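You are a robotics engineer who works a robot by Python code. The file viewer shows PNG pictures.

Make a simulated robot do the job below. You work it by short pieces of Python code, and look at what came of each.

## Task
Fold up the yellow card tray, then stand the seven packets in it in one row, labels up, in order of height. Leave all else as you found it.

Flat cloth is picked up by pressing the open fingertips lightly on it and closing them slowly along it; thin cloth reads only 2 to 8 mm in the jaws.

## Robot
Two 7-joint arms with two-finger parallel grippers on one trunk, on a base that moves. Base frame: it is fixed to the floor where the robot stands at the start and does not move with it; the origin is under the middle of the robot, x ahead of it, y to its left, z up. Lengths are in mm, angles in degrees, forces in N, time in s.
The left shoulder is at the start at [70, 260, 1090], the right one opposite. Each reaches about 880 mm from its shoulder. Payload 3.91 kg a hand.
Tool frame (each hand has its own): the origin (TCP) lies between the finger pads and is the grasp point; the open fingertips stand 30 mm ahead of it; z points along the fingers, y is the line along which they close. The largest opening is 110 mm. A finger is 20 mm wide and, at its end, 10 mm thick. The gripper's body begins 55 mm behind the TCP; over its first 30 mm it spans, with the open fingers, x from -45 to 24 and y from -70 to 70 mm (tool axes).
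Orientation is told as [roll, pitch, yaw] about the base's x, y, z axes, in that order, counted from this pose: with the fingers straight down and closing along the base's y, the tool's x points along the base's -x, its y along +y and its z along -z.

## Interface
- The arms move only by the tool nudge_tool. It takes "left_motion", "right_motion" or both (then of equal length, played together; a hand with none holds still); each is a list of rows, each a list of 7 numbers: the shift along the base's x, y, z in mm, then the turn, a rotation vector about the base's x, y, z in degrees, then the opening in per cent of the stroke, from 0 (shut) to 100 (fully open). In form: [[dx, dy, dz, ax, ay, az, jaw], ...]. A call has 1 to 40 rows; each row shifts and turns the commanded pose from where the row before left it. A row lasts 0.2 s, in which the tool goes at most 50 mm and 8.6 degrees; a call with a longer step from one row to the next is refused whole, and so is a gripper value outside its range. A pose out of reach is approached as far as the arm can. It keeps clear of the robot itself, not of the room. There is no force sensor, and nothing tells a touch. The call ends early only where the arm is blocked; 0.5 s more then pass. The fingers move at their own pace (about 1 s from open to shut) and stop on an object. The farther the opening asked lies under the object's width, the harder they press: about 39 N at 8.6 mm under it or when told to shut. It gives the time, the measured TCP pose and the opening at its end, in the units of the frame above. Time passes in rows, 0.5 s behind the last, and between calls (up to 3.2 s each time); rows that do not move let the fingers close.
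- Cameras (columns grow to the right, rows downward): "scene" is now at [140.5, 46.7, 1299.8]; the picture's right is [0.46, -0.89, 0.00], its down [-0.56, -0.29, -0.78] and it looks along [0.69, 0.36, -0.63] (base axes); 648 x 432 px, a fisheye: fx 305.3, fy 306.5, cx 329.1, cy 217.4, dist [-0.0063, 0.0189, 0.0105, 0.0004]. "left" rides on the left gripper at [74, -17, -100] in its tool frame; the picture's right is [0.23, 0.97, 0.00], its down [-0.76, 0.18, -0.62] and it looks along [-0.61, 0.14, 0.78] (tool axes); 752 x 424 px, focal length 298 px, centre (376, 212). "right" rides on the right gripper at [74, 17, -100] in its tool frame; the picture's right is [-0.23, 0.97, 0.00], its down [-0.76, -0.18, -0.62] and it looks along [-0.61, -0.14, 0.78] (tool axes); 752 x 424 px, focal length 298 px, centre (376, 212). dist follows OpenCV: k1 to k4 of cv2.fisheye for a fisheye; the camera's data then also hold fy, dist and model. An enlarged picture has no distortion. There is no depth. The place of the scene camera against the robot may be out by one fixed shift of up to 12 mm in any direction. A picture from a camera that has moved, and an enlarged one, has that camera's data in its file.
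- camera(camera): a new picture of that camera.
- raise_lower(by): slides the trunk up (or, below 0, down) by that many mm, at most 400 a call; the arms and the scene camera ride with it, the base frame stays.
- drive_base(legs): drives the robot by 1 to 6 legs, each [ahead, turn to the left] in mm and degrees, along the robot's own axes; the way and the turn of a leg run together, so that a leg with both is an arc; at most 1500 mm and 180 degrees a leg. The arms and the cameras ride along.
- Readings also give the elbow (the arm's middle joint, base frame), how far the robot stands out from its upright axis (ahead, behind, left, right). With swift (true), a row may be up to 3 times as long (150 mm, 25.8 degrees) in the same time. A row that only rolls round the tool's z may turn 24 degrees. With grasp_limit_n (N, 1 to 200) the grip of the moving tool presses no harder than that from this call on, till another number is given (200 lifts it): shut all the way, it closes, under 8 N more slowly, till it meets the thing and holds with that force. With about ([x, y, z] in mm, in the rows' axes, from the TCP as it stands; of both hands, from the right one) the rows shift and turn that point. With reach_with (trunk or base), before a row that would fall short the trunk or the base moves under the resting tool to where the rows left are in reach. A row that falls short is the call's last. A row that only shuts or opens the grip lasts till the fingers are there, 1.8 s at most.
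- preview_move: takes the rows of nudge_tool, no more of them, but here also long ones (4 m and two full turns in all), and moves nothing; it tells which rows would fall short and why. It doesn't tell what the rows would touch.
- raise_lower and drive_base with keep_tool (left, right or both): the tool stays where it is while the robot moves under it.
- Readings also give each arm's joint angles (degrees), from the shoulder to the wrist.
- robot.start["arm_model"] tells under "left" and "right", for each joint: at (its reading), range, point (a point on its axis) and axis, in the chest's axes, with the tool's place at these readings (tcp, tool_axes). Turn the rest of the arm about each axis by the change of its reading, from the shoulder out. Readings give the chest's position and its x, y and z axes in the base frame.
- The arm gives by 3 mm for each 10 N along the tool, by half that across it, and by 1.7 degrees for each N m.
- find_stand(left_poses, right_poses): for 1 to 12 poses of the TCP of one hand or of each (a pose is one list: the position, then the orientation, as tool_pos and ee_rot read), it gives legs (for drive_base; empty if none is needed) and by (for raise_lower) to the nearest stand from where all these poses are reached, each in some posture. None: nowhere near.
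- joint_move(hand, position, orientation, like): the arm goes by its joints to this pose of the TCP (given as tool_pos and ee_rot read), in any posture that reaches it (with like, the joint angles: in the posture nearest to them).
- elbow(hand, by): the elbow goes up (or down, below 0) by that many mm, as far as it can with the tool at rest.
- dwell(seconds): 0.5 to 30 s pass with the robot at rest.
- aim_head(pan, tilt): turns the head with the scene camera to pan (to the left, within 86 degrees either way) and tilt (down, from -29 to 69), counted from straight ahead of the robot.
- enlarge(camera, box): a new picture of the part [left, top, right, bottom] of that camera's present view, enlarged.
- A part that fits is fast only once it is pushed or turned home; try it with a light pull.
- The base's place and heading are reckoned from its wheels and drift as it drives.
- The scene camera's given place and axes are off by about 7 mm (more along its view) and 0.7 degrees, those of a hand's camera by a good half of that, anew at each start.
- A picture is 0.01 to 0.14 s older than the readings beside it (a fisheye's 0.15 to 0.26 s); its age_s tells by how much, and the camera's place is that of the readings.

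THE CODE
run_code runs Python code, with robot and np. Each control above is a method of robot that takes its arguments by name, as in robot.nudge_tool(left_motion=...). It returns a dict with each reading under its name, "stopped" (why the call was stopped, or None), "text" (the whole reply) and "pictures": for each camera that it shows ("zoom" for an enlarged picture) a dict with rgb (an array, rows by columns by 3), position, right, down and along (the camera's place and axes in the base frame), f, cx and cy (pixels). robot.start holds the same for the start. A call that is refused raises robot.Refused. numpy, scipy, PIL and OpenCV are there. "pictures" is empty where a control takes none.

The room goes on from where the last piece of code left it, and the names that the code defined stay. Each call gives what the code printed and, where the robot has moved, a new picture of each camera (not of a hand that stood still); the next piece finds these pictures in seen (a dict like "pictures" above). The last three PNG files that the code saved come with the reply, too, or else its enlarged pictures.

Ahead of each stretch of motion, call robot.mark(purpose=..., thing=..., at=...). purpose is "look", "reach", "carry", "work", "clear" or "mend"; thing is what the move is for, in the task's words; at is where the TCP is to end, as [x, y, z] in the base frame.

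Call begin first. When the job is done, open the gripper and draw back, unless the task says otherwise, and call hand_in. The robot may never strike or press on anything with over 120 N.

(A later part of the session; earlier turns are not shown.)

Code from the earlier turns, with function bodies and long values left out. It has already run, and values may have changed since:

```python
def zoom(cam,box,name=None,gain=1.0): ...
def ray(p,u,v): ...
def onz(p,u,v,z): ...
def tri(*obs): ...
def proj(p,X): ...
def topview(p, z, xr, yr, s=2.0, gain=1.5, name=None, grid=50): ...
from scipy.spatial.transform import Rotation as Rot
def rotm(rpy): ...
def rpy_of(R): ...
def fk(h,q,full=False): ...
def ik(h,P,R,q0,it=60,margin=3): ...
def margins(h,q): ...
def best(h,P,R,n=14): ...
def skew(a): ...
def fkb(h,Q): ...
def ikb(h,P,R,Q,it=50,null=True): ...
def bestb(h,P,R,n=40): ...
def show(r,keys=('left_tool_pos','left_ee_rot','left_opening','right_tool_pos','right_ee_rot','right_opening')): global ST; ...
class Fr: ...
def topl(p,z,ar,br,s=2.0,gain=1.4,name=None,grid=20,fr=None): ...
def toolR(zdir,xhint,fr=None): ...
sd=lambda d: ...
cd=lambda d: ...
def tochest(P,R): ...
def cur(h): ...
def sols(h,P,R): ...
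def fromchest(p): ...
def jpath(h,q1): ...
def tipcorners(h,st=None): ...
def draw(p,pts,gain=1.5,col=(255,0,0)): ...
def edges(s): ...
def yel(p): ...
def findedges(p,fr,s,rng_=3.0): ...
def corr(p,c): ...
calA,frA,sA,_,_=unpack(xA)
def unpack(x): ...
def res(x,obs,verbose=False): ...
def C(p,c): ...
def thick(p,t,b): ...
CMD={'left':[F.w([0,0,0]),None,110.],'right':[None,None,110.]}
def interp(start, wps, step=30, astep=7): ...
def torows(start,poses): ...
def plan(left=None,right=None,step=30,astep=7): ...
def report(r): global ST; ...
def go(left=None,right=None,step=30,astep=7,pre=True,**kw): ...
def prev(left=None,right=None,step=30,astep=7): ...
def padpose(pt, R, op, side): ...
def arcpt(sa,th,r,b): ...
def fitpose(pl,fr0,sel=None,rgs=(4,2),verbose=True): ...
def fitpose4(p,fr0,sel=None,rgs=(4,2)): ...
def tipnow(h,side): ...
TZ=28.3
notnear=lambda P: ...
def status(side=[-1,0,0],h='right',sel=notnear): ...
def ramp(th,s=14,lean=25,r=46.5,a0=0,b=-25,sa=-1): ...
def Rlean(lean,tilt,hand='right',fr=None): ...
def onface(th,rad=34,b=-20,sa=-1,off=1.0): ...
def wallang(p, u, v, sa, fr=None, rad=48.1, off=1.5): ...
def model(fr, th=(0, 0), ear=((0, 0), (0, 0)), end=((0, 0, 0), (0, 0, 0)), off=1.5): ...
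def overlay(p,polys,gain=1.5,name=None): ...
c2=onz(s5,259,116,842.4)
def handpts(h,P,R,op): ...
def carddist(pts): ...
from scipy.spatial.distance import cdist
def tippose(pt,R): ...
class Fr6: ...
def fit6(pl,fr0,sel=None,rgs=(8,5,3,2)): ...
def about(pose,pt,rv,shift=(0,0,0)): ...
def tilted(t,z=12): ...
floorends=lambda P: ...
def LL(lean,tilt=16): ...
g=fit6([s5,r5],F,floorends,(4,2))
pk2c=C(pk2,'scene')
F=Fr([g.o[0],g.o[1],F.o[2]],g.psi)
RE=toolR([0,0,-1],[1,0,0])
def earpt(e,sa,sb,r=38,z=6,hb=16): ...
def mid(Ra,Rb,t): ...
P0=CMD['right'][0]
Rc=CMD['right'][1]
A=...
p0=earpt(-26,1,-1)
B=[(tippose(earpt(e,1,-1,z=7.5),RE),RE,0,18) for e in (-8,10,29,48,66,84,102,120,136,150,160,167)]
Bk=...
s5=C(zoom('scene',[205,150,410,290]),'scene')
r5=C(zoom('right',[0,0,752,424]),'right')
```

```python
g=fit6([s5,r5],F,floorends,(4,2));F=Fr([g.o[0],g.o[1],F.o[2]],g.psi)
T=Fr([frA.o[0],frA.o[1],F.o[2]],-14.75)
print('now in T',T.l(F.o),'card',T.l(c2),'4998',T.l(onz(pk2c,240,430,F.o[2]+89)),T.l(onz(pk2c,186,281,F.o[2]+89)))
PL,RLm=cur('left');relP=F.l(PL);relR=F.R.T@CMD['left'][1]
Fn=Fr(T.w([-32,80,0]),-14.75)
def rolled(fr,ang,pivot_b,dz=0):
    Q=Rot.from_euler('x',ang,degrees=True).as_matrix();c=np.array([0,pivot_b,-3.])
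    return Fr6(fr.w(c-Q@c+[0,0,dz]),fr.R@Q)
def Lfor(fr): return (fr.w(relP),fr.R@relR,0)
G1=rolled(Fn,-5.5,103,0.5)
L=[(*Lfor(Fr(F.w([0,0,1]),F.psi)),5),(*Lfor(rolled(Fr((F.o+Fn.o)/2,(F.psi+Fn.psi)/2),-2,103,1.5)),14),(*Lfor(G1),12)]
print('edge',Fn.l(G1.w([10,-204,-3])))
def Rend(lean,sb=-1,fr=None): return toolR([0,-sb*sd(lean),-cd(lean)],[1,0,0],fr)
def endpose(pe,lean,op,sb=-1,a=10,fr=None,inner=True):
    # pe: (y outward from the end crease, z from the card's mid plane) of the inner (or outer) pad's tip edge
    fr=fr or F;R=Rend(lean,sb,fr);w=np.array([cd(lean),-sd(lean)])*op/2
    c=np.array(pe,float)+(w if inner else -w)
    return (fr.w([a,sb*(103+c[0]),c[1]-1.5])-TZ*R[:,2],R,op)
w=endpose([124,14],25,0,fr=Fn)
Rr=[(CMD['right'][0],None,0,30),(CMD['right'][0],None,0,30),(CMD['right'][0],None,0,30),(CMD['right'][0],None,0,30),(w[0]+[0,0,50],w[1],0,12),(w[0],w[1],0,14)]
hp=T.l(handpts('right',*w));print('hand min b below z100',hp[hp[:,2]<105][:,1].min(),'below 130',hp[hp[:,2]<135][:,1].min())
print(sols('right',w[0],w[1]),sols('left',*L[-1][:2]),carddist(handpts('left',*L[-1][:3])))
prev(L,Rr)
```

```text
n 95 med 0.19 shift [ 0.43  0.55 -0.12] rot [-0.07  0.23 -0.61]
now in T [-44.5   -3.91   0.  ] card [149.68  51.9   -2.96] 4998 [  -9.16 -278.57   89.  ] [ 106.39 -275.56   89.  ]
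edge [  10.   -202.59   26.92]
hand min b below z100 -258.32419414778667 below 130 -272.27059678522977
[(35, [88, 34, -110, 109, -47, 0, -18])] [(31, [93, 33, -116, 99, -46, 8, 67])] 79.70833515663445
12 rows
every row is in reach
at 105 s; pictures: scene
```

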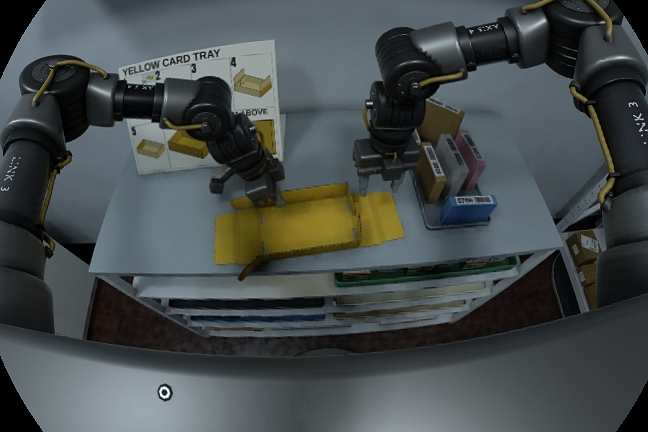

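```python
w=endpose([118,14],25,0,fr=Fn)
Rr=[(CMD['right'][0],None,0,30)]*4+[(w[0]+[0,0,52],w[1],0,9),(w[0],w[1],0,14)]
ps,m=plan(L,Rr);print([ (np.round(T.l(a[0])).tolist(),np.round(T.l(b_[0])).tolist()) for a,b_ in zip(ps['left'],ps['right'])])
robot.mark(purpose='carry',thing='yellow card tray',at=L[-1][0].tolist())
Fb=F;F=Fn
r=go(L,Rr)
s5=C(zoom('scene',[175,150,400,290]),'scene');r5=C(zoom('right',[0,0,752,424]),'right');l5=C(zoom('left',[0,0,600,300]),'left')
slots=lambda P:abs(P[0])<66 and abs(P[1])<101
g=fit6([s5,r5,l5],G1,lambda P:abs(P[0])<66 and P[1]<101,(4,2))
print(F.l(g.w([10,-204,-3])))
overlay(s5,model(g,(82,90),((80,-40),(82,-10)),((0,0,0),(5,0,0))),1.5,'c.png');overlay(r5,model(g,(82,90),((80,-40),(82,-10))),1.5,'b.png');
```

```text
[([16.0, 57.0, 29.0], [-13.0, -157.0, 98.0]), ([16.0, 56.0, 33.0], [-13.0, -157.0, 98.0]), ([19.0, 69.0, 34.0], [-13.0, -157.0, 98.0]), ([22.0, 83.0, 35.0], [-13.0, -157.0, 98.0]), ([25.0, 96.0, 35.0], [-15.0, -156.0, 96.0]), ([28.0, 106.0, 36.0], [-17.0, -155.0, 94.0]), ([30.0, 117.0, 36.0], [-20.0, -154.0, 92.0]), ([32.0, 127.0, 37.0], [-22.0, -153.0, 90.0]), ([34.0, 137.0, 37.0], [-22.0, -153.0, 77.0]), ([34.0, 137.0, 37.0], [-22.0, -153.0, 64.0]), ([34.0, 137.0, 37.0], [-22.0, -153.0, 51.0]), ([34.0, 137.0, 37.0], [-22.0, -153.0, 38.0])]
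stopped: None t 108.3
left at [66.5 54.5 38.1] err [ 0.1 -2.6  0.9] rot err [0.2 0.1 0. ] open 2.3 q [97, 31, -123, 100, -40, 9, 70]
right at [  10.6 -233.4   37.2] err [ 0.6 -0.4 -0.9] rot err [-0.  -0.   0.3] open 0.1 q [93, 31, -118, 109, -40, 0, -16]
n 70 med 0.25 shift [ 0.35 -1.41 11.89] rot [-4.9   1.46  0.34]
[  11.72 -204.87   26.05]
at 108 s; pictures: scene, right, left, c.png, b.png
```

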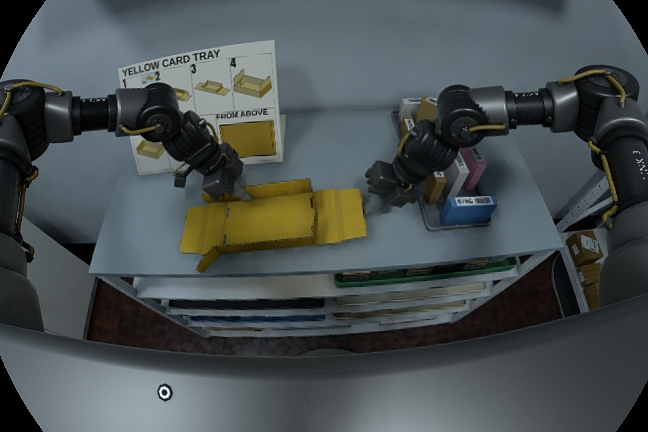

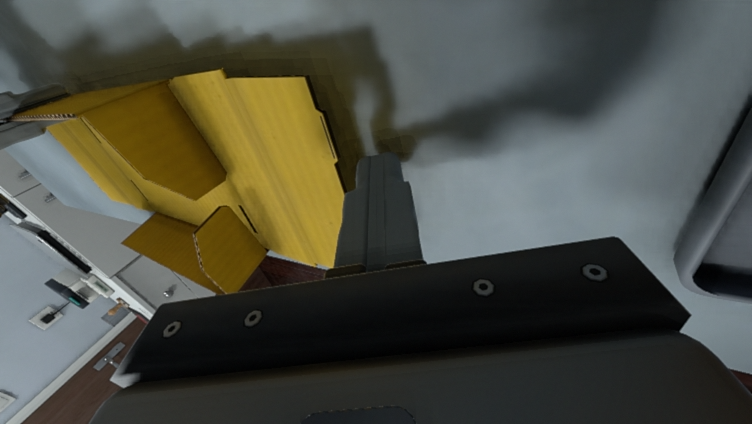

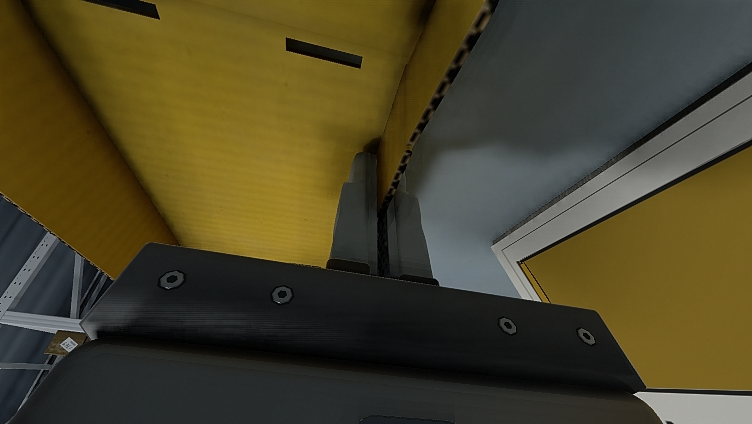

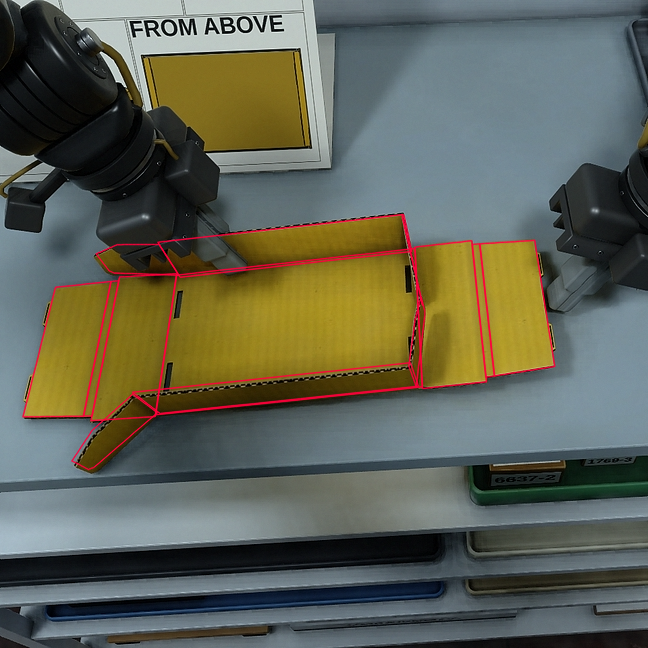

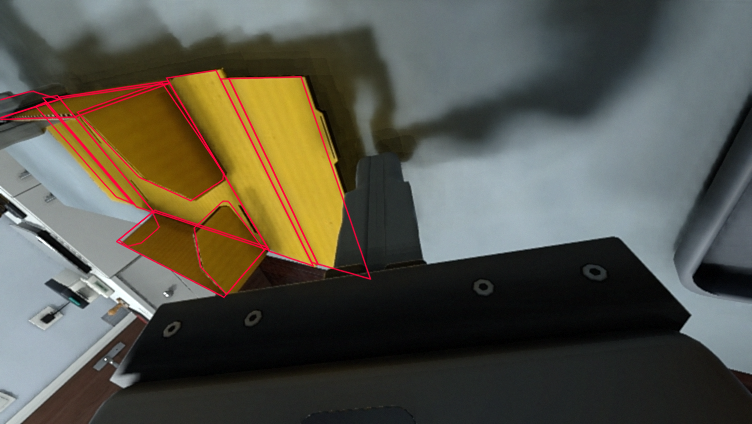

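```python
Lf=Lfor(F)
Rr=[(*endpose([110,10],25,0),6),(*endpose([104,10],25,0),4),(*endpose([102,10],25,0),.7)]
Lq=tuple(CMD['left'])
L=[Lq]*4+[(Lf[0],Lf[1],0,3),(Lf[0]+[0,0,-8],Lf[1],0,4)]
robot.mark(purpose='work',thing='right end wall of the yellow card tray',at=Rr[-1][0].tolist())
r=go(L,Rr,astep=2)
s5=C(zoom('scene',[175,150,400,290]),'scene');r5=C(zoom('right',[0,0,752,424]),'right');l5=C(zoom('left',[0,0,600,300]),'left')
g=fit6([s5,r5,l5],F,lambda P:abs(P[0])<66 and P[1]>-101,(4,2))
overlay(s5,model(g,(82,90),((80,-40),(82,-10)),((11,5,5),(0,0,0))),1.5,'c.png');overlay(r5,model(g,(82,90),((80,-40),(82,-10)),((11,5,5),(0,0,0))),1.5,'b.png');
```

```text
stopped: None t 110.3
left at [67.2 52.6 32.5] err [ 0.7 -0.9  8.4] rot err [-0.3 -0.3 -0.1] open 2.3 q [97, 28, -124, 99, -43, 7, 72]
right at [  11.8 -218.2   34.5] err [ 1.8 -1.2  0.4] rot err [ 0.  -0.1  0. ] open 0.1 q [92, 29, -118, 108, -40, 0, -15]
n 59 med 0.24 shift [ 0.86 -1.03 -0.13] rot [0.52 0.25 0.42]
at 110 s; pictures: scene, right, left, c.png, b.png
```

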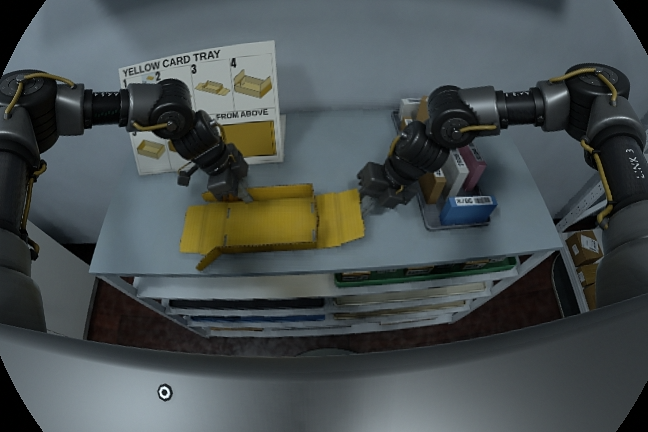

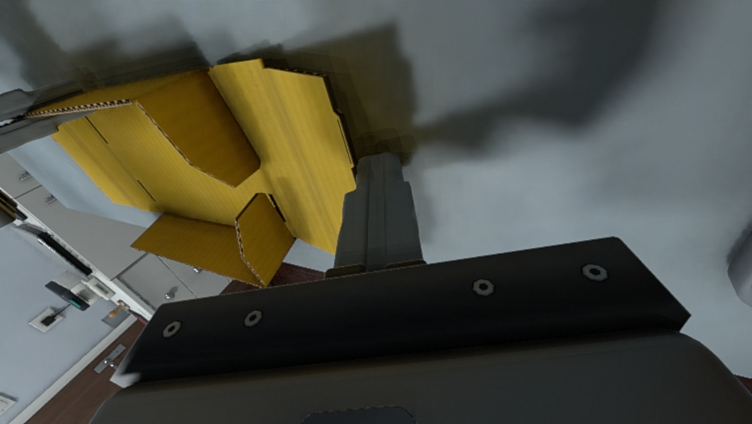

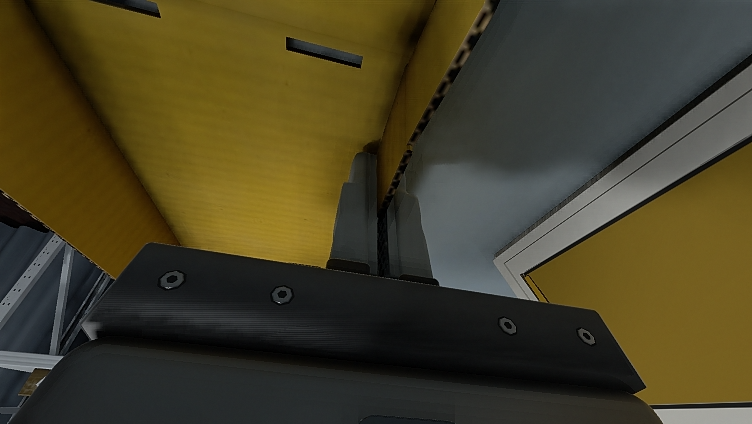

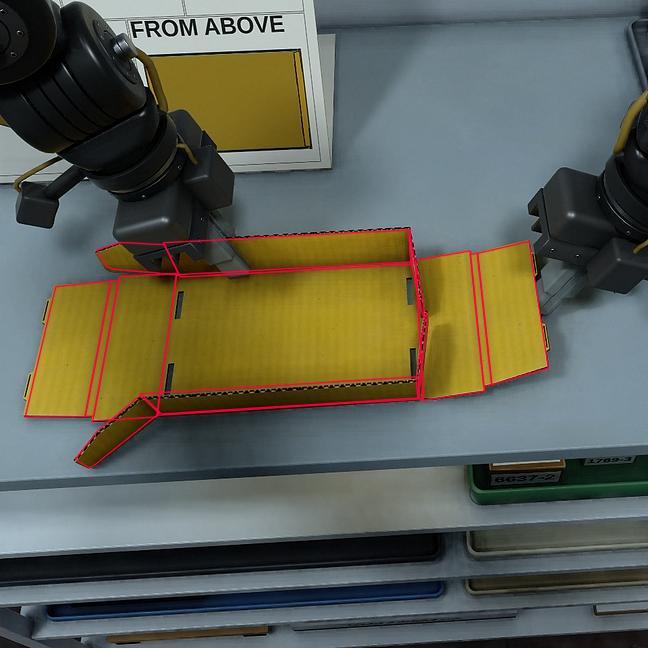

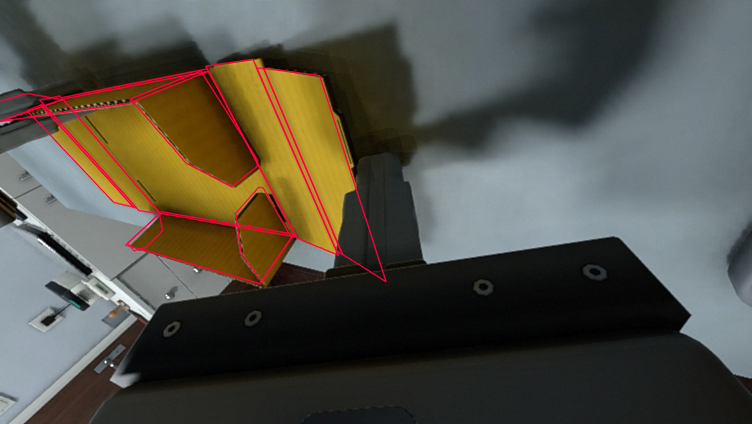

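```python
F=Fr(F.w([0.9,-1.8,0]),F.psi+0.4)
U=lambda x:np.array([cd(x),sd(x)])
def padedge(al,ph,lean=25,s=15.5):
    up=np.array([sd(lean),cd(lean)]);nb=np.array([-cd(lean),sd(lean)])
    k2=48.5*U(al)+6.5*U(al+ph);be=al+2*ph;m=np.array([sd(be),-cd(be)]);fl=90-lean
    if be<=fl: return k2+46*U(be)+1.5*m-s*up-10*nb
    rc=46-(s-5)-5*np.radians(min(be,fl+90)-fl)
    if be<=fl+90: return k2+rc*U(be)+6.5*m-5*nb-5*up
    return k2+(rc-5)*U(be)+1.5*m
shapes=[(16,8,0),(23,11,0),(31,14,0),(39,16,0),(47,17,8),(55,18,16),(63,19,24),(71,20,32),(78,22,40),(84,24,48),(89,26,48),(91,29,48)]
for al,ph,op in [(11,5,0)]+shapes+[(91,36,48),(91,43,48),(91,50,48)]: print(al,ph,padedge(al,ph))
Rr=[(*endpose(padedge(al,ph),25,op),16) for al,ph,op in shapes]
prev(None,Rr)
robot.mark(purpose='work',thing='right end wall of the yellow card tray',at=Rr[-1][0].tolist())
r=go(right=Rr)
s5=C(zoom('scene',[175,150,400,290]),'scene');r5=C(zoom('right',[0,0,752,424]),'right')
M=model(F,(82,90),((90,-40),(90,-10)),((90,29,29),(0,0,0)))
overlay(s5,M,1.5,'c.png');overlay(r5,M,1.5,'b.png');
```

```text
11 5 [99.85  7.86]
16 8 [94.88 20.84]
23 11 [86.13 35.78]
31 14 [73.66 49.96]
39 16 [61.37 60.16]
47 17 [50.1  67.34]
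55 18 [38.06 72.64]
63 19 [25.55 76.01]
71 20 [12.88 77.44]
78 22 [ 0.71 76.53]
84 24 [-9.53 74.16]
89 26 [-17.83  70.96]
91 29 [-22.48  67.56]
91 36 [-25.98  61.74]
91 43 [-27.9   55.85]
91 50 [-28.41  49.73]
14 rows
every row is in reach
stopped: None t 113.6
left at [66.6 54.  32.4] err [ 0.7 -0.9  8.3] rot err [-0.3 -0.3 -0.1] open 2.3 q [97, 28, -124, 99, -43, 7, 72]
right at [   9.7 -114.5   82. ] err [-0.3 -0.3  0.5] rot err [-0.2 -0.2 -0.2] open 47.2 q [96, 15, -112, 105, -44, 1, -2]
at 114 s; pictures: scene, right, c.png, b.png
```

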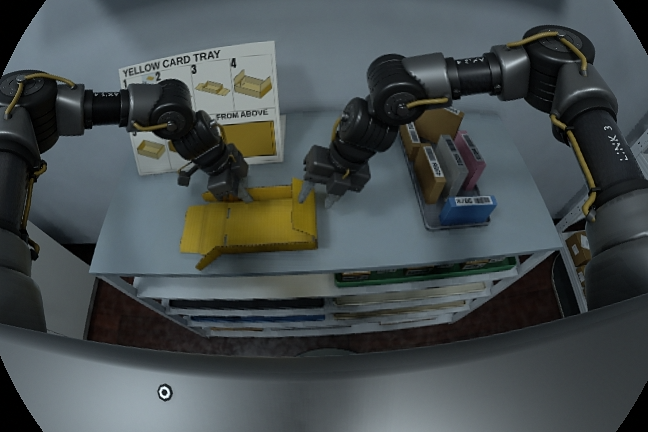

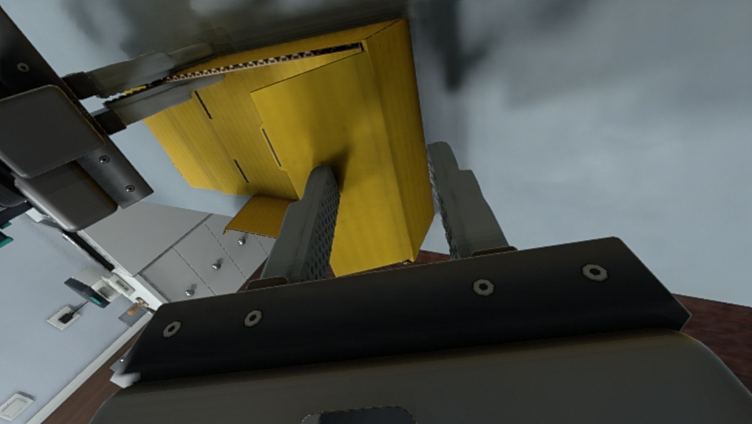

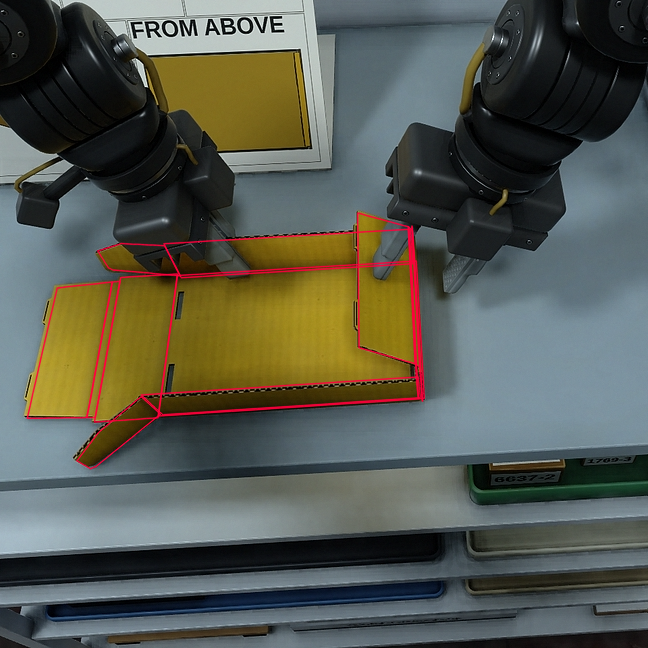

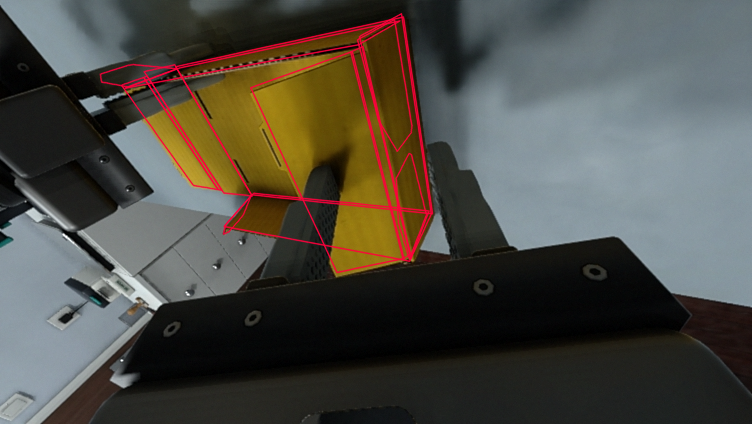

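```python
Rr=[(*endpose(padedge(91,ph),25,op),16) for ph,op in ((36,48),(43,44),(49,39))]
Rr+=[(*endpose([3,zo],l,op,inner=False),7) for zo,l,op in ((36,25,34),(33,20,34),(29,14,34),(24,8,34),(19,3,30.5),(13,0,30.5))]
prev(None,Rr)
print([round(cdist(handpts('right',*w[:3]),handpts('left',*cur('left'),2)).min()) for w in Rr])
robot.mark(purpose='work',thing='right inner wall of the yellow card tray',at=Rr[-1][0].tolist())
r=go(right=Rr)
s5=C(zoom('scene',[175,150,400,290]),'scene');r5=C(zoom('right',[130,0,600,300]),'right');l5=C(zoom('left',[0,100,500,300],'a.png',1.7),'left')
M=model(F,(86,90),((90,-40),(90,-10)),((90,77,77),(0,0,0)))
overlay(s5,M,1.5,'c.png');overlay(r5,M,1.5,'b.png');
```

```text
9 rows
every row is in reach
[101, 100, 99, 98, 87, 73, 59, 51, 48]
stopped: None t 115.9
left at [66.7 53.9 32.4] err [ 0.7 -1.   8.3] rot err [-0.3 -0.4 -0.1] open 2.3 q [97, 28, -124, 99, -44, 7, 72]
right at [ 10.3 -90.4  41.9] err [0.3 0.3 2.1] rot err [ 0.   0.1 -0. ] open 30.8 q [98, -7, -119, 89, -60, 9, 5]
at 116 s; pictures: scene, right, a.png, c.png, b.png
```

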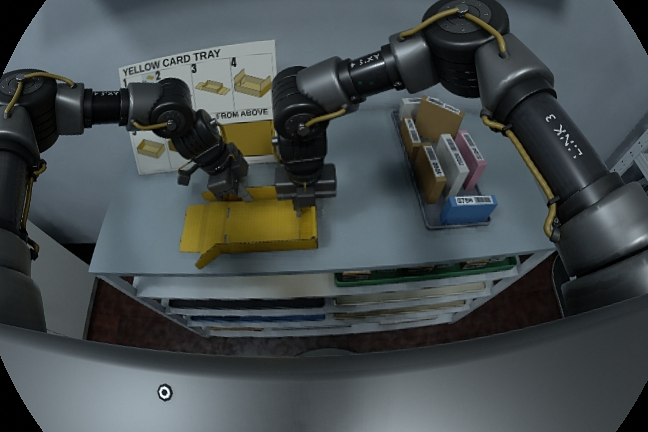

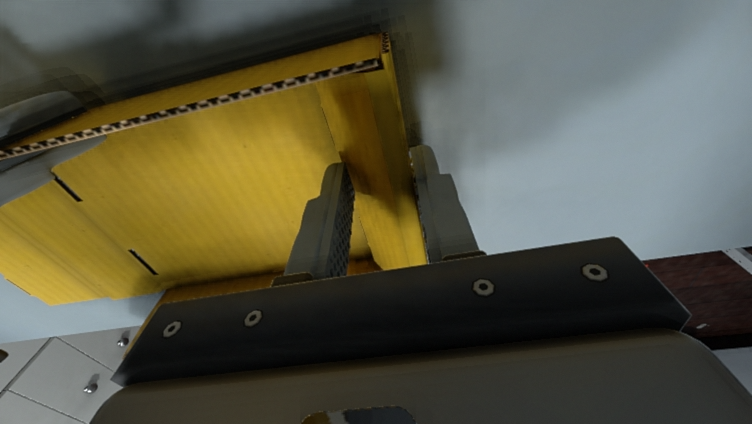

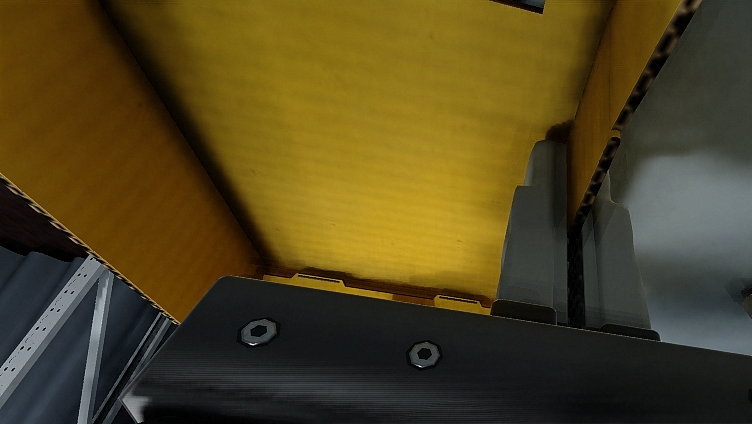

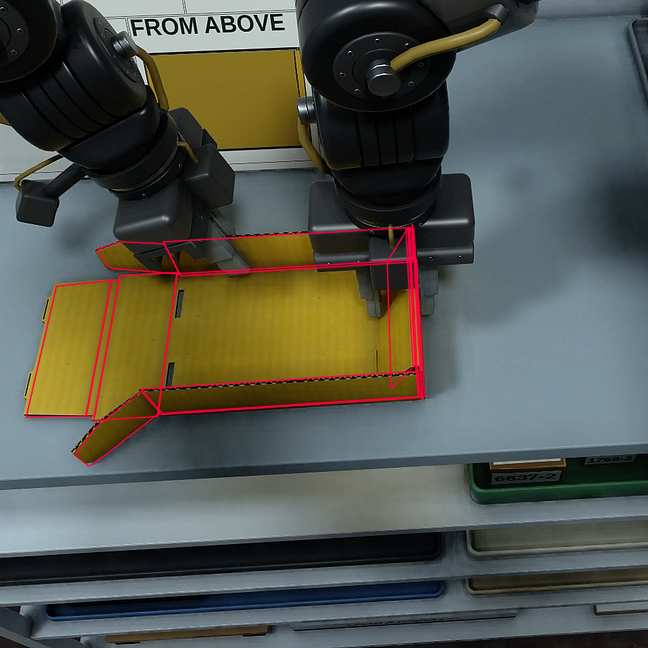

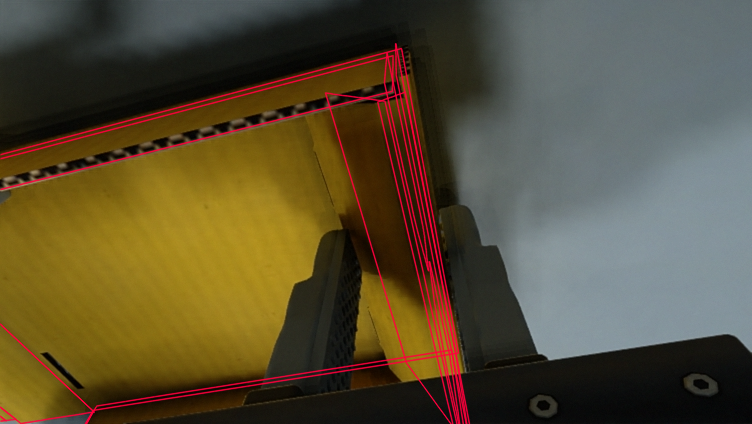

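```python
def ctr(y,z,op,sb=-1,a=10):
    R=Rend(0,sb);return (F.w([a,sb*(103+y),z-1.5])-TZ*R[:,2],R,op)
Rr=[]
for y,z,op in ((-9.4,11.5,25),(-6.8,10.5,20),(-4.2,9.8,15),(-1.8,9.5,10)): Rr+=[ctr(y,z,op)]*2
Rr+=[ctr(-1.8,9.5,0)]
robot.mark(purpose='work',thing='right inner wall of the yellow card tray',at=Rr[-1][0].tolist())
r=go(right=Rr)
print(r['text'])
s5=C(zoom('scene',[280,200,350,260],'c.png',1.7),'scene');r5=C(zoom('right',[280,0,480,280],'b.png',1.8),'right');l5=C(zoom('left',[130,220,380,300],'a.png',1.7),'left')
```

```text
stopped: None t 117.9
left at [66.6 53.8 32.4] err [ 0.6 -1.   8.3] rot err [-0.3 -0.5 -0.1] open 2.3 q [97, 28, -124, 99, -43, 7, 72]
right at [   9.6 -101.    39.8] err [-0.4  0.2  3.5] rot err [ 0.1 -0.1 -0.2] open 8.6 q [98, -6, -119, 91, -60, 8, 5]
time_s: 117.9
left_tool_pos: [790.6, 444.3, 877.8]
left_ee_rot: [0.5, -16.3, -104.5]
left_opening: 2.3
left_joint angles: [97.2, 27.6, -123.8, 98.8, -43.4, 6.8, 72.1]
left_elbow: [749.5, 711.6, 1250.5]
right_tool_pos: [697.0, 308.4, 885.2]
right_ee_rot: [-0.1, 0.1, 165.4]
right_opening: 8.6
right_joint angles: [97.9, -5.7, -119.3, 90.6, -59.8, 7.6, 5.2]
right_elbow: [610.3, 120.4, 1264.4]
right joints allow a turn about the tool's z of: [170.0, -190.0]
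trunk travel left (down, up): [-735.0, 205.0]
robot x, y, heading: [238.2, 425.9, -15.6]
stands out: [584.0, 284.0, 492.0, 323.0]
chest position: [234.3, 426.6, 1226.3]
chest axes: [[0.9633, -0.2685, 0.0025], [0.2685, 0.9633, 0.0], [-0.0024, 0.0006, 1.0]]
head pan, tilt: [-3.0, 58.1]
at 118 s; pictures: scene, right, c.png, b.png, a.png
```

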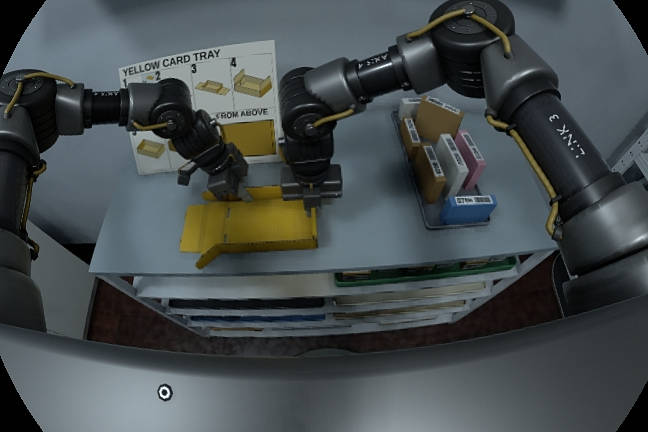

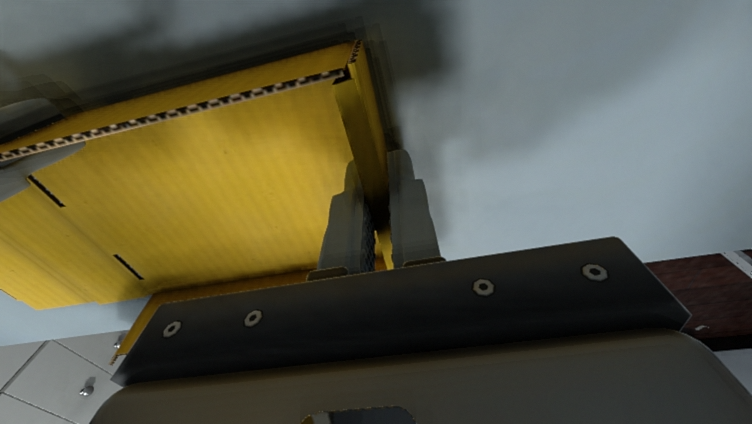

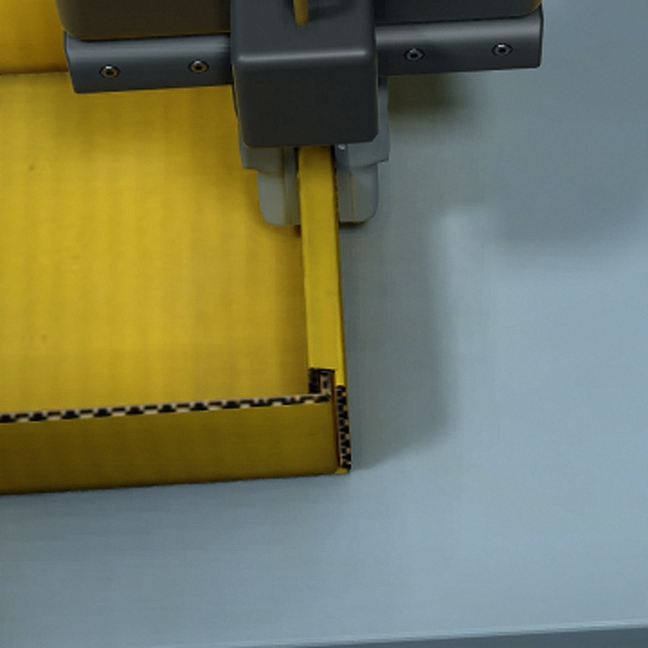

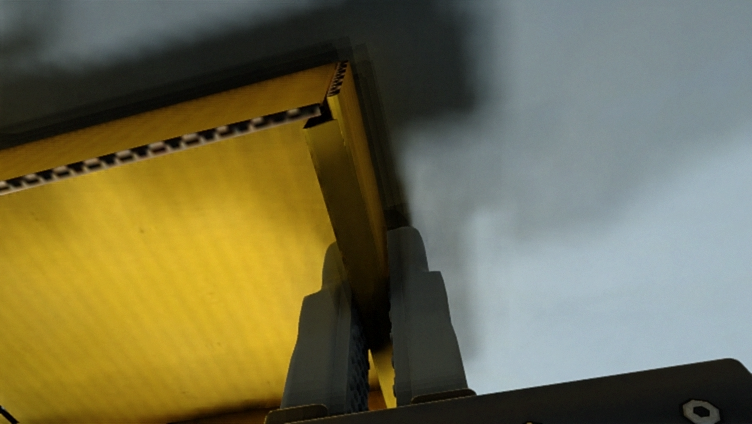

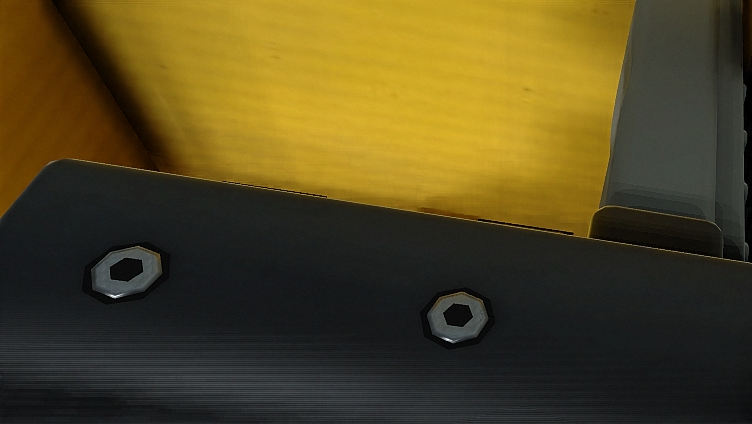

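```python
robot.mark(purpose='work',thing='right inner wall of the yellow card tray',at=ctr(-1.8,5,0)[0].tolist())
r=go(right=[(*ctr(-1.8,5,0),2.5)])
L0=CMD['left'][0]
L=[(L0+[0,0,7],None,None,8),(None,None,26),(L0+F.R@[0,14,62],None,26,20)]
robot.mark(purpose='clear',thing='far long wall of the yellow card tray',at=L[-1][0].tolist())
r=go(L)
lp=C(seen['left'],'left');uv=proj(lp,F.w([[-60,-95,0],[60,-95,0],[0,-95,20]]));print(uv)
l5=C(zoom('left',[float(uv[0,0]-15),float(uv[0,1]-25),float(uv[1,0]+15),float(uv[1,1]+25)],'a.png',1.7),'left')
```

```text
stopped: None t 118.5
left at [66.6 53.8 32.4] err [ 0.6 -1.   8.3] rot err [-0.3 -0.5 -0.1] open 2.3 q [97, 28, -124, 99, -43, 7, 72]
right at [   9.6 -101.    39.8] err [-0.4  0.2  8. ] rot err [-0.  -0.1 -0.2] open 8.6 q [98, -6, -119, 90, -60, 8, 5]
stopped: None t 121.1
left at [66.4 68.1 85.9] err [ 0.4 -0.7 -0.2] rot err [ 0.3  0.  -0.1] open 26.2 q [104, 30, -123, 103, -47, 11, 74]
right at [   9.6 -100.8   39.5] err [-0.4  0.4  7.7] rot err [-0.1 -0.1 -0.2] open 8.6 q [98, -6, -119, 91, -60, 8, 5]
[[191.66 247.82]
 [333.62 268.14]
 [258.77 280.07]]
at 121 s; pictures: scene, left, a.png
```

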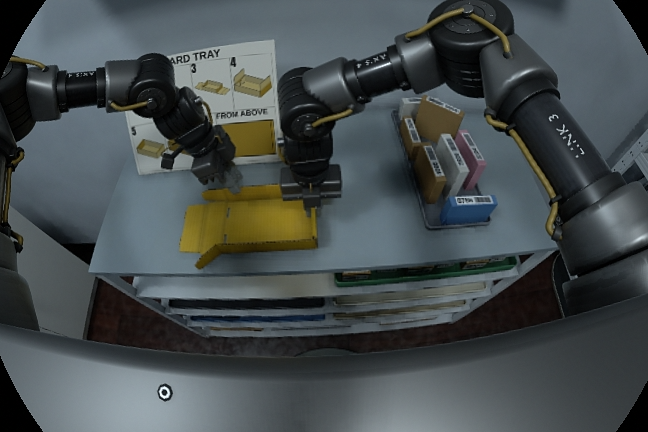

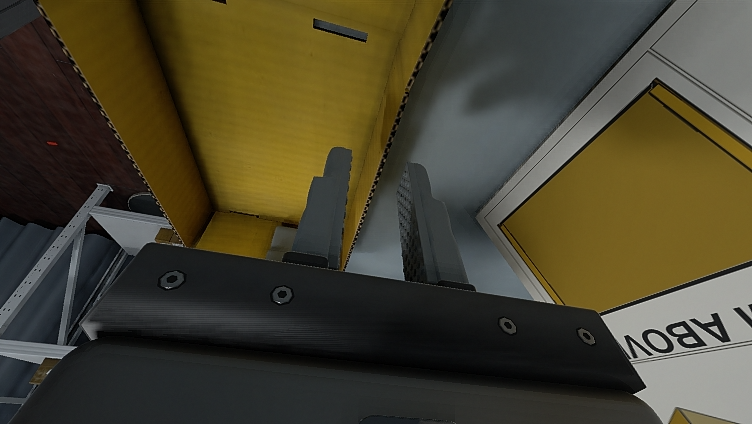

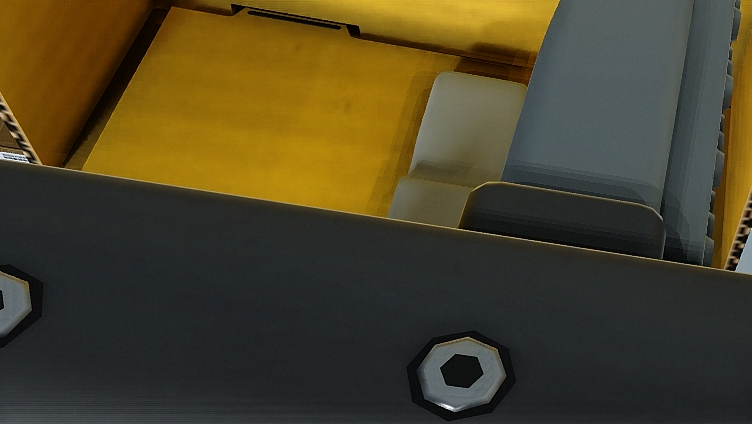

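```python
l5=C(zoom('left',[205,195,300,240],'a.png',2.2),'left')
for z in (0,1,2,3,4): print(z,proj(l5,F.w([[-60,-95,z],[-48.9,-94.4,z],[-21.3,-94.4,z]])).tolist())
s5=C(zoom('scene',[300,220,330,255],'c.png',1.7),'scene')
```

```text
0 [[107.67669062598634, 143.29378362242016], [200.45181997790314, 156.4931610929783], [428.8951850873675, 195.35087866845743]]
1 [[104.73811736831271, 149.787003647999], [197.70923242432445, 162.98589278398484], [426.6376696630483, 201.82827249799638]]
2 [[101.78782157245473, 156.30612638656658], [194.95574915976067, 169.50441870275014], [424.3713119617279, 208.33103710014205]]
3 [[98.82573295300699, 162.85130714430878], [192.19130512550305, 176.04889286760084], [422.09605993108244, 214.85932182643327]]
4 [[95.85178066155254, 169.42270247146712], [189.41583474385152, 182.6194705255082], [419.8118611094251, 221.41327720297505]]
at 121 s; pictures: a.png, c.png
```

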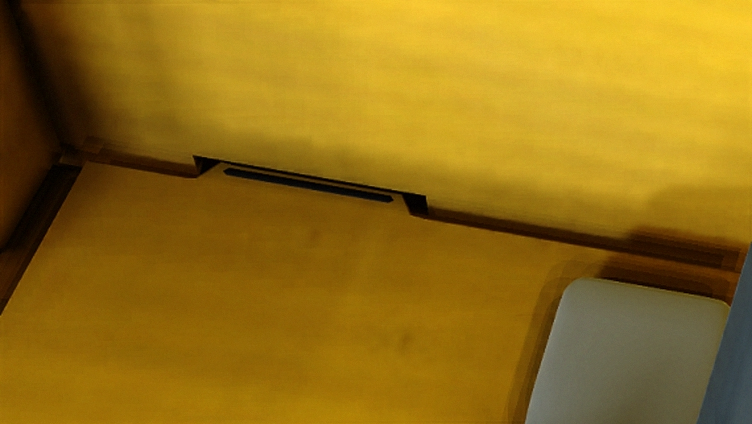

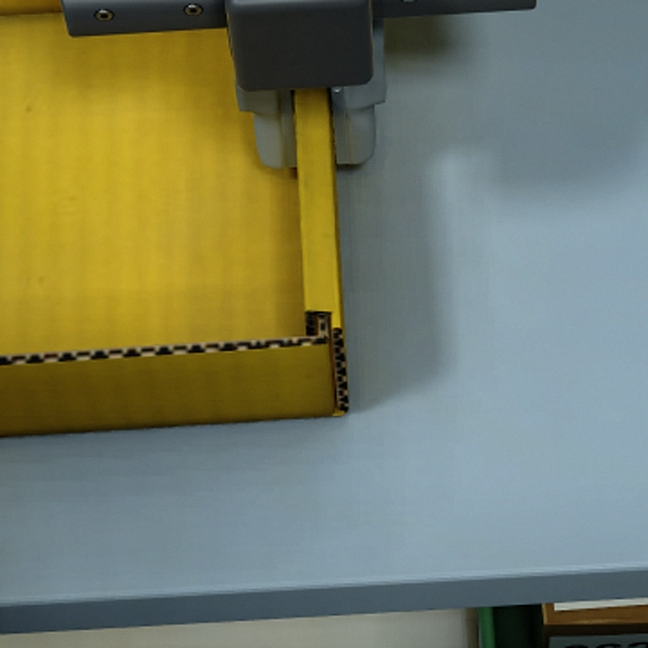

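```python
def rock(lam,K,s=36,sq=7,sb=-1,a=10,t=8.6):
    dz=(s+t*sd(lam))/cd(lam);w=t*cd(lam)+dz*sd(lam)
    P,R,_=endpose([K[0]+s*sd(lam),K[1]-s*cd(lam)],-lam,w,sb,a,inner=False)
    return (P,R,max(0,w-sq))
Rr=[(*rock(l,[2.4,41]),5) for l in (2.5,5,7.5,10,12.5,14)]
print([w[2] for w in Rr]);prev(None,Rr)
robot.mark(purpose='work',thing='tabs of the right inner wall',at=Rr[-1][0].tolist())
r=go(right=Rr)
print(r['text'][:200])
l5=C(zoom('left',[205,195,300,240],'a.png',2.2),'left');s5=C(zoom('scene',[290,210,340,260],'c.png',1.7),'scene')
```

```text
[np.float64(3.179987037110985), np.float64(4.782442489806051), np.float64(6.4136989741355634), np.float64(8.080440167722145), np.float64(9.789811678250615), np.float64(10.83908531476363)]
6 rows
every row is in reach
stopped: None t 122.7
left at [66.4 68.3 86. ] err [ 0.4 -0.5 -0.1] rot err [ 0.3 -0.1 -0.1] open 26.2 q [104, 30, -123, 103, -47, 11, 74]
right at [ 11.5 -98.   36.1] err [1.5 0.6 6.3] rot err [ 1.4 -0.1 -0.2] open 16.1 q [98, -16, -123, 80, -69, 15, 4]
time_s: 122.7
left_tool_pos: [794.0, 458.4, 931.4]
left_ee_rot: [0.1, -15.7, -104.4]
left_opening: 26.2
left_joint angles: [103.8, 30.4, -122.8, 102.8, -47.3, 10.8, 73.9]
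left_elbow: [741.0, 729.3, 12
at 123 s; pictures: scene, right, a.png, c.png
```

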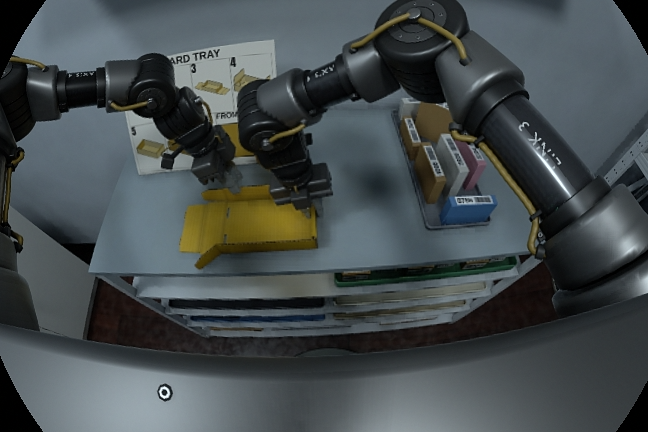

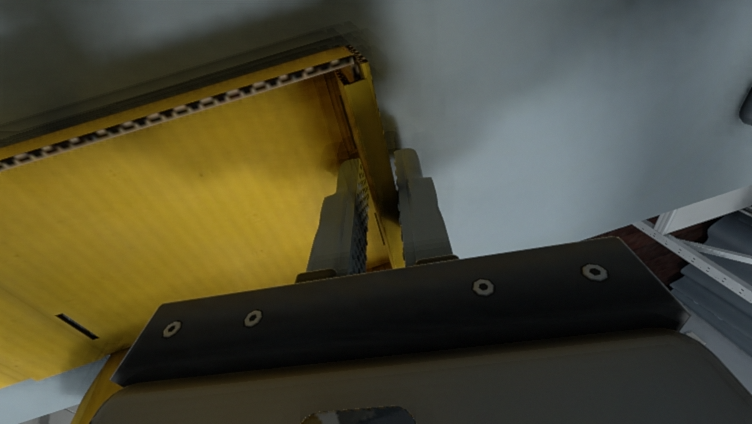

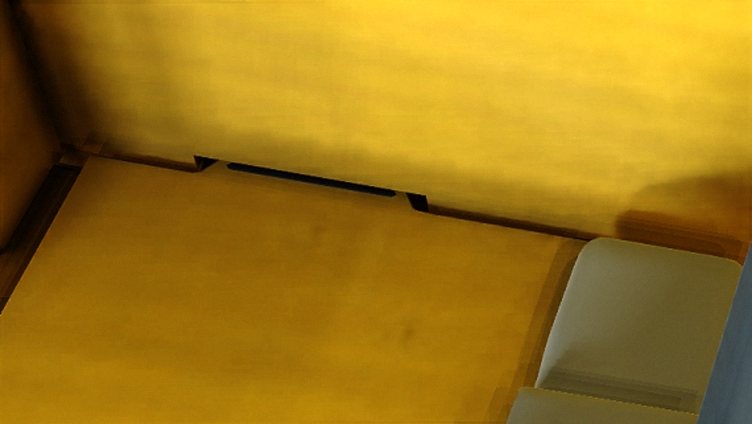

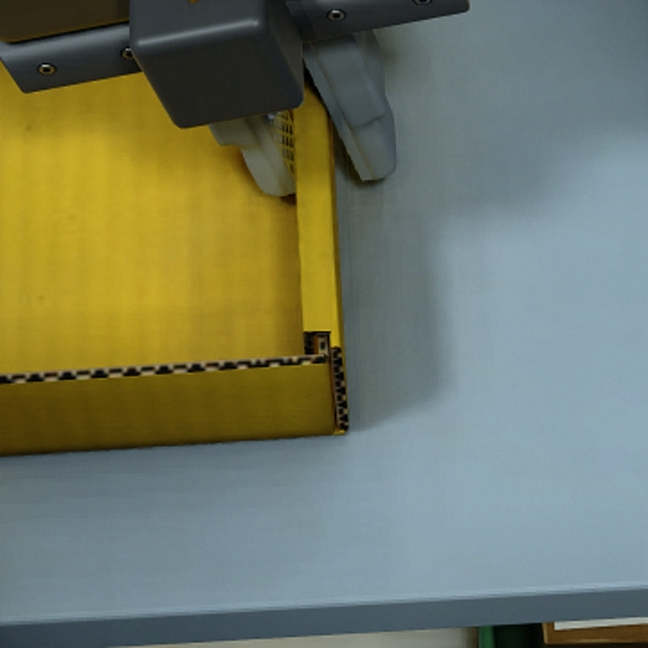

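```python
w1=rock(12,[2.6,46],sq=-3);w2=rock(6,[3,47],sq=-5)
Rr=[(w1[0],w1[1],20,8),(w1[0],w1[1],20,8),(w2[0],w2[1],20,8),(*ctr(-4.5,13,16),8)]
robot.mark(purpose='work',thing='tabs of the right inner wall',at=Rr[-1][0].tolist())
r=go(right=Rr)
l5=C(zoom('left',[205,195,300,240],'a.png',2.2),'left');s5=C(zoom('scene',[290,210,340,260],'c.png',1.7),'scene')
```

```text
stopped: None t 124.6
left at [66.5 69.4 84.4] err [ 0.5  0.5 -1.7] rot err [ 0.3  0.1 -0.2] open 26.2 q [104, 30, -123, 103, -47, 11, 74]
right at [ 12.4 -98.8  38.4] err [ 2.4 -0.3 -1.4] rot err [-0.1  0.1 -0.2] open 16.1 q [98, -6, -120, 90, -60, 8, 5]
at 125 s; pictures: scene, right, a.png, c.png
```

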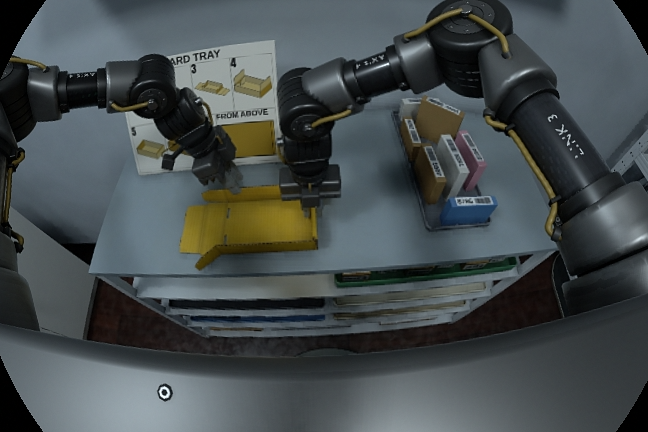

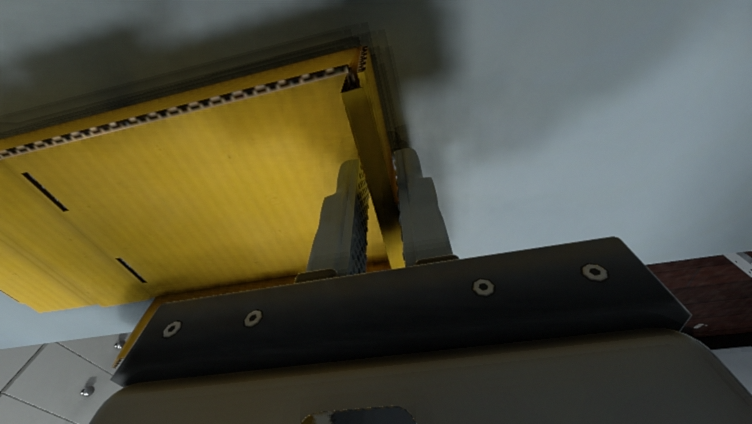

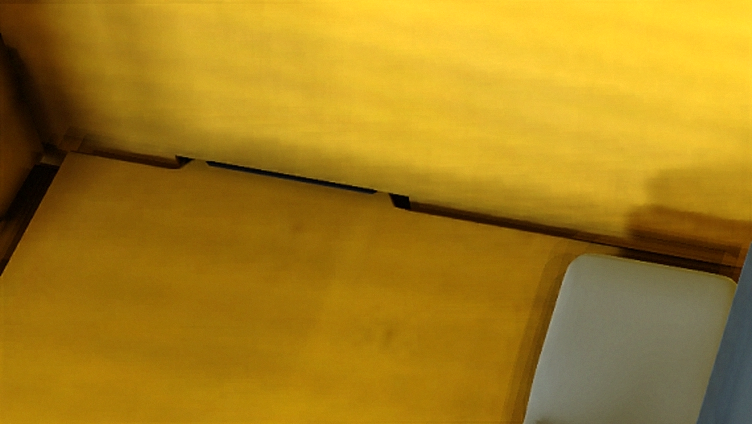

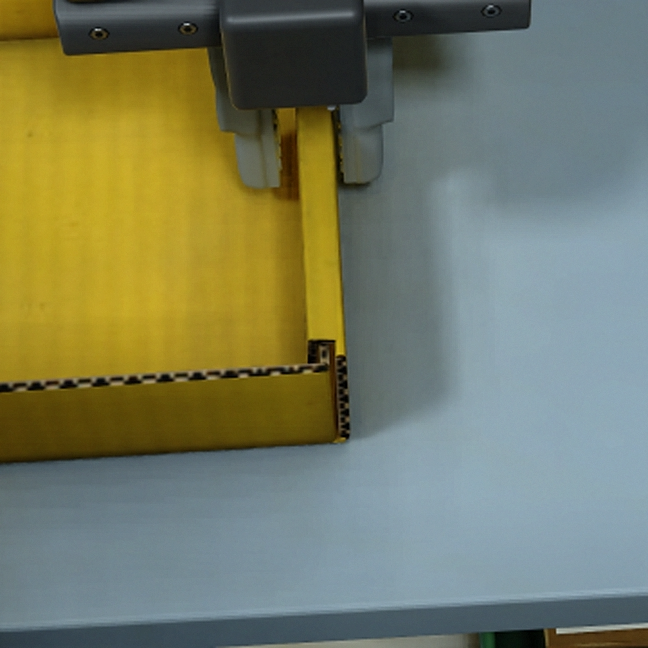

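```python
Rr=[(*ctr(-2.5,30,22),17),(*ctr(-2.5,58,22,a=4),17),(*ctr(10.5,58,22,a=0),13),(*ctr(10.5,51,22,a=0),7),(*ctr(10.5,41,22,a=0),3.5)]
robot.mark(purpose='work',thing='tabs of the right inner wall',at=Rr[-1][0].tolist())
r=go(right=Rr)
print(r['text'][:120])
l5=C(zoom('left',[205,195,300,240],'a.png',2.2),'left');s5=C(zoom('scene',[290,210,340,260],'c.png',1.7),'scene')
```

```text
stopped: None t 126.9
left at [66.7 68.2 84.7] err [ 0.7 -0.6 -1.4] rot err [ 0.3  0.  -0.1] open 26.2 q [104, 30, -123, 103, -47, 11, 74]
right at [   0.4 -113.4   74.3] err [0.4 0.1 6.5] rot err [ 0.5 -0.1 -0.1] open 22.0 q [102, -2, -116, 97, -62, 8, 8]
time_s: 126.9
left_tool_pos: [794.3, 458.2, 930.1]
left_ee_rot: [0.0, -15.7, -104.4]
left_opening: 26.2
left_joint angle
at 127 s; pictures: scene, right, a.png, c.png
```

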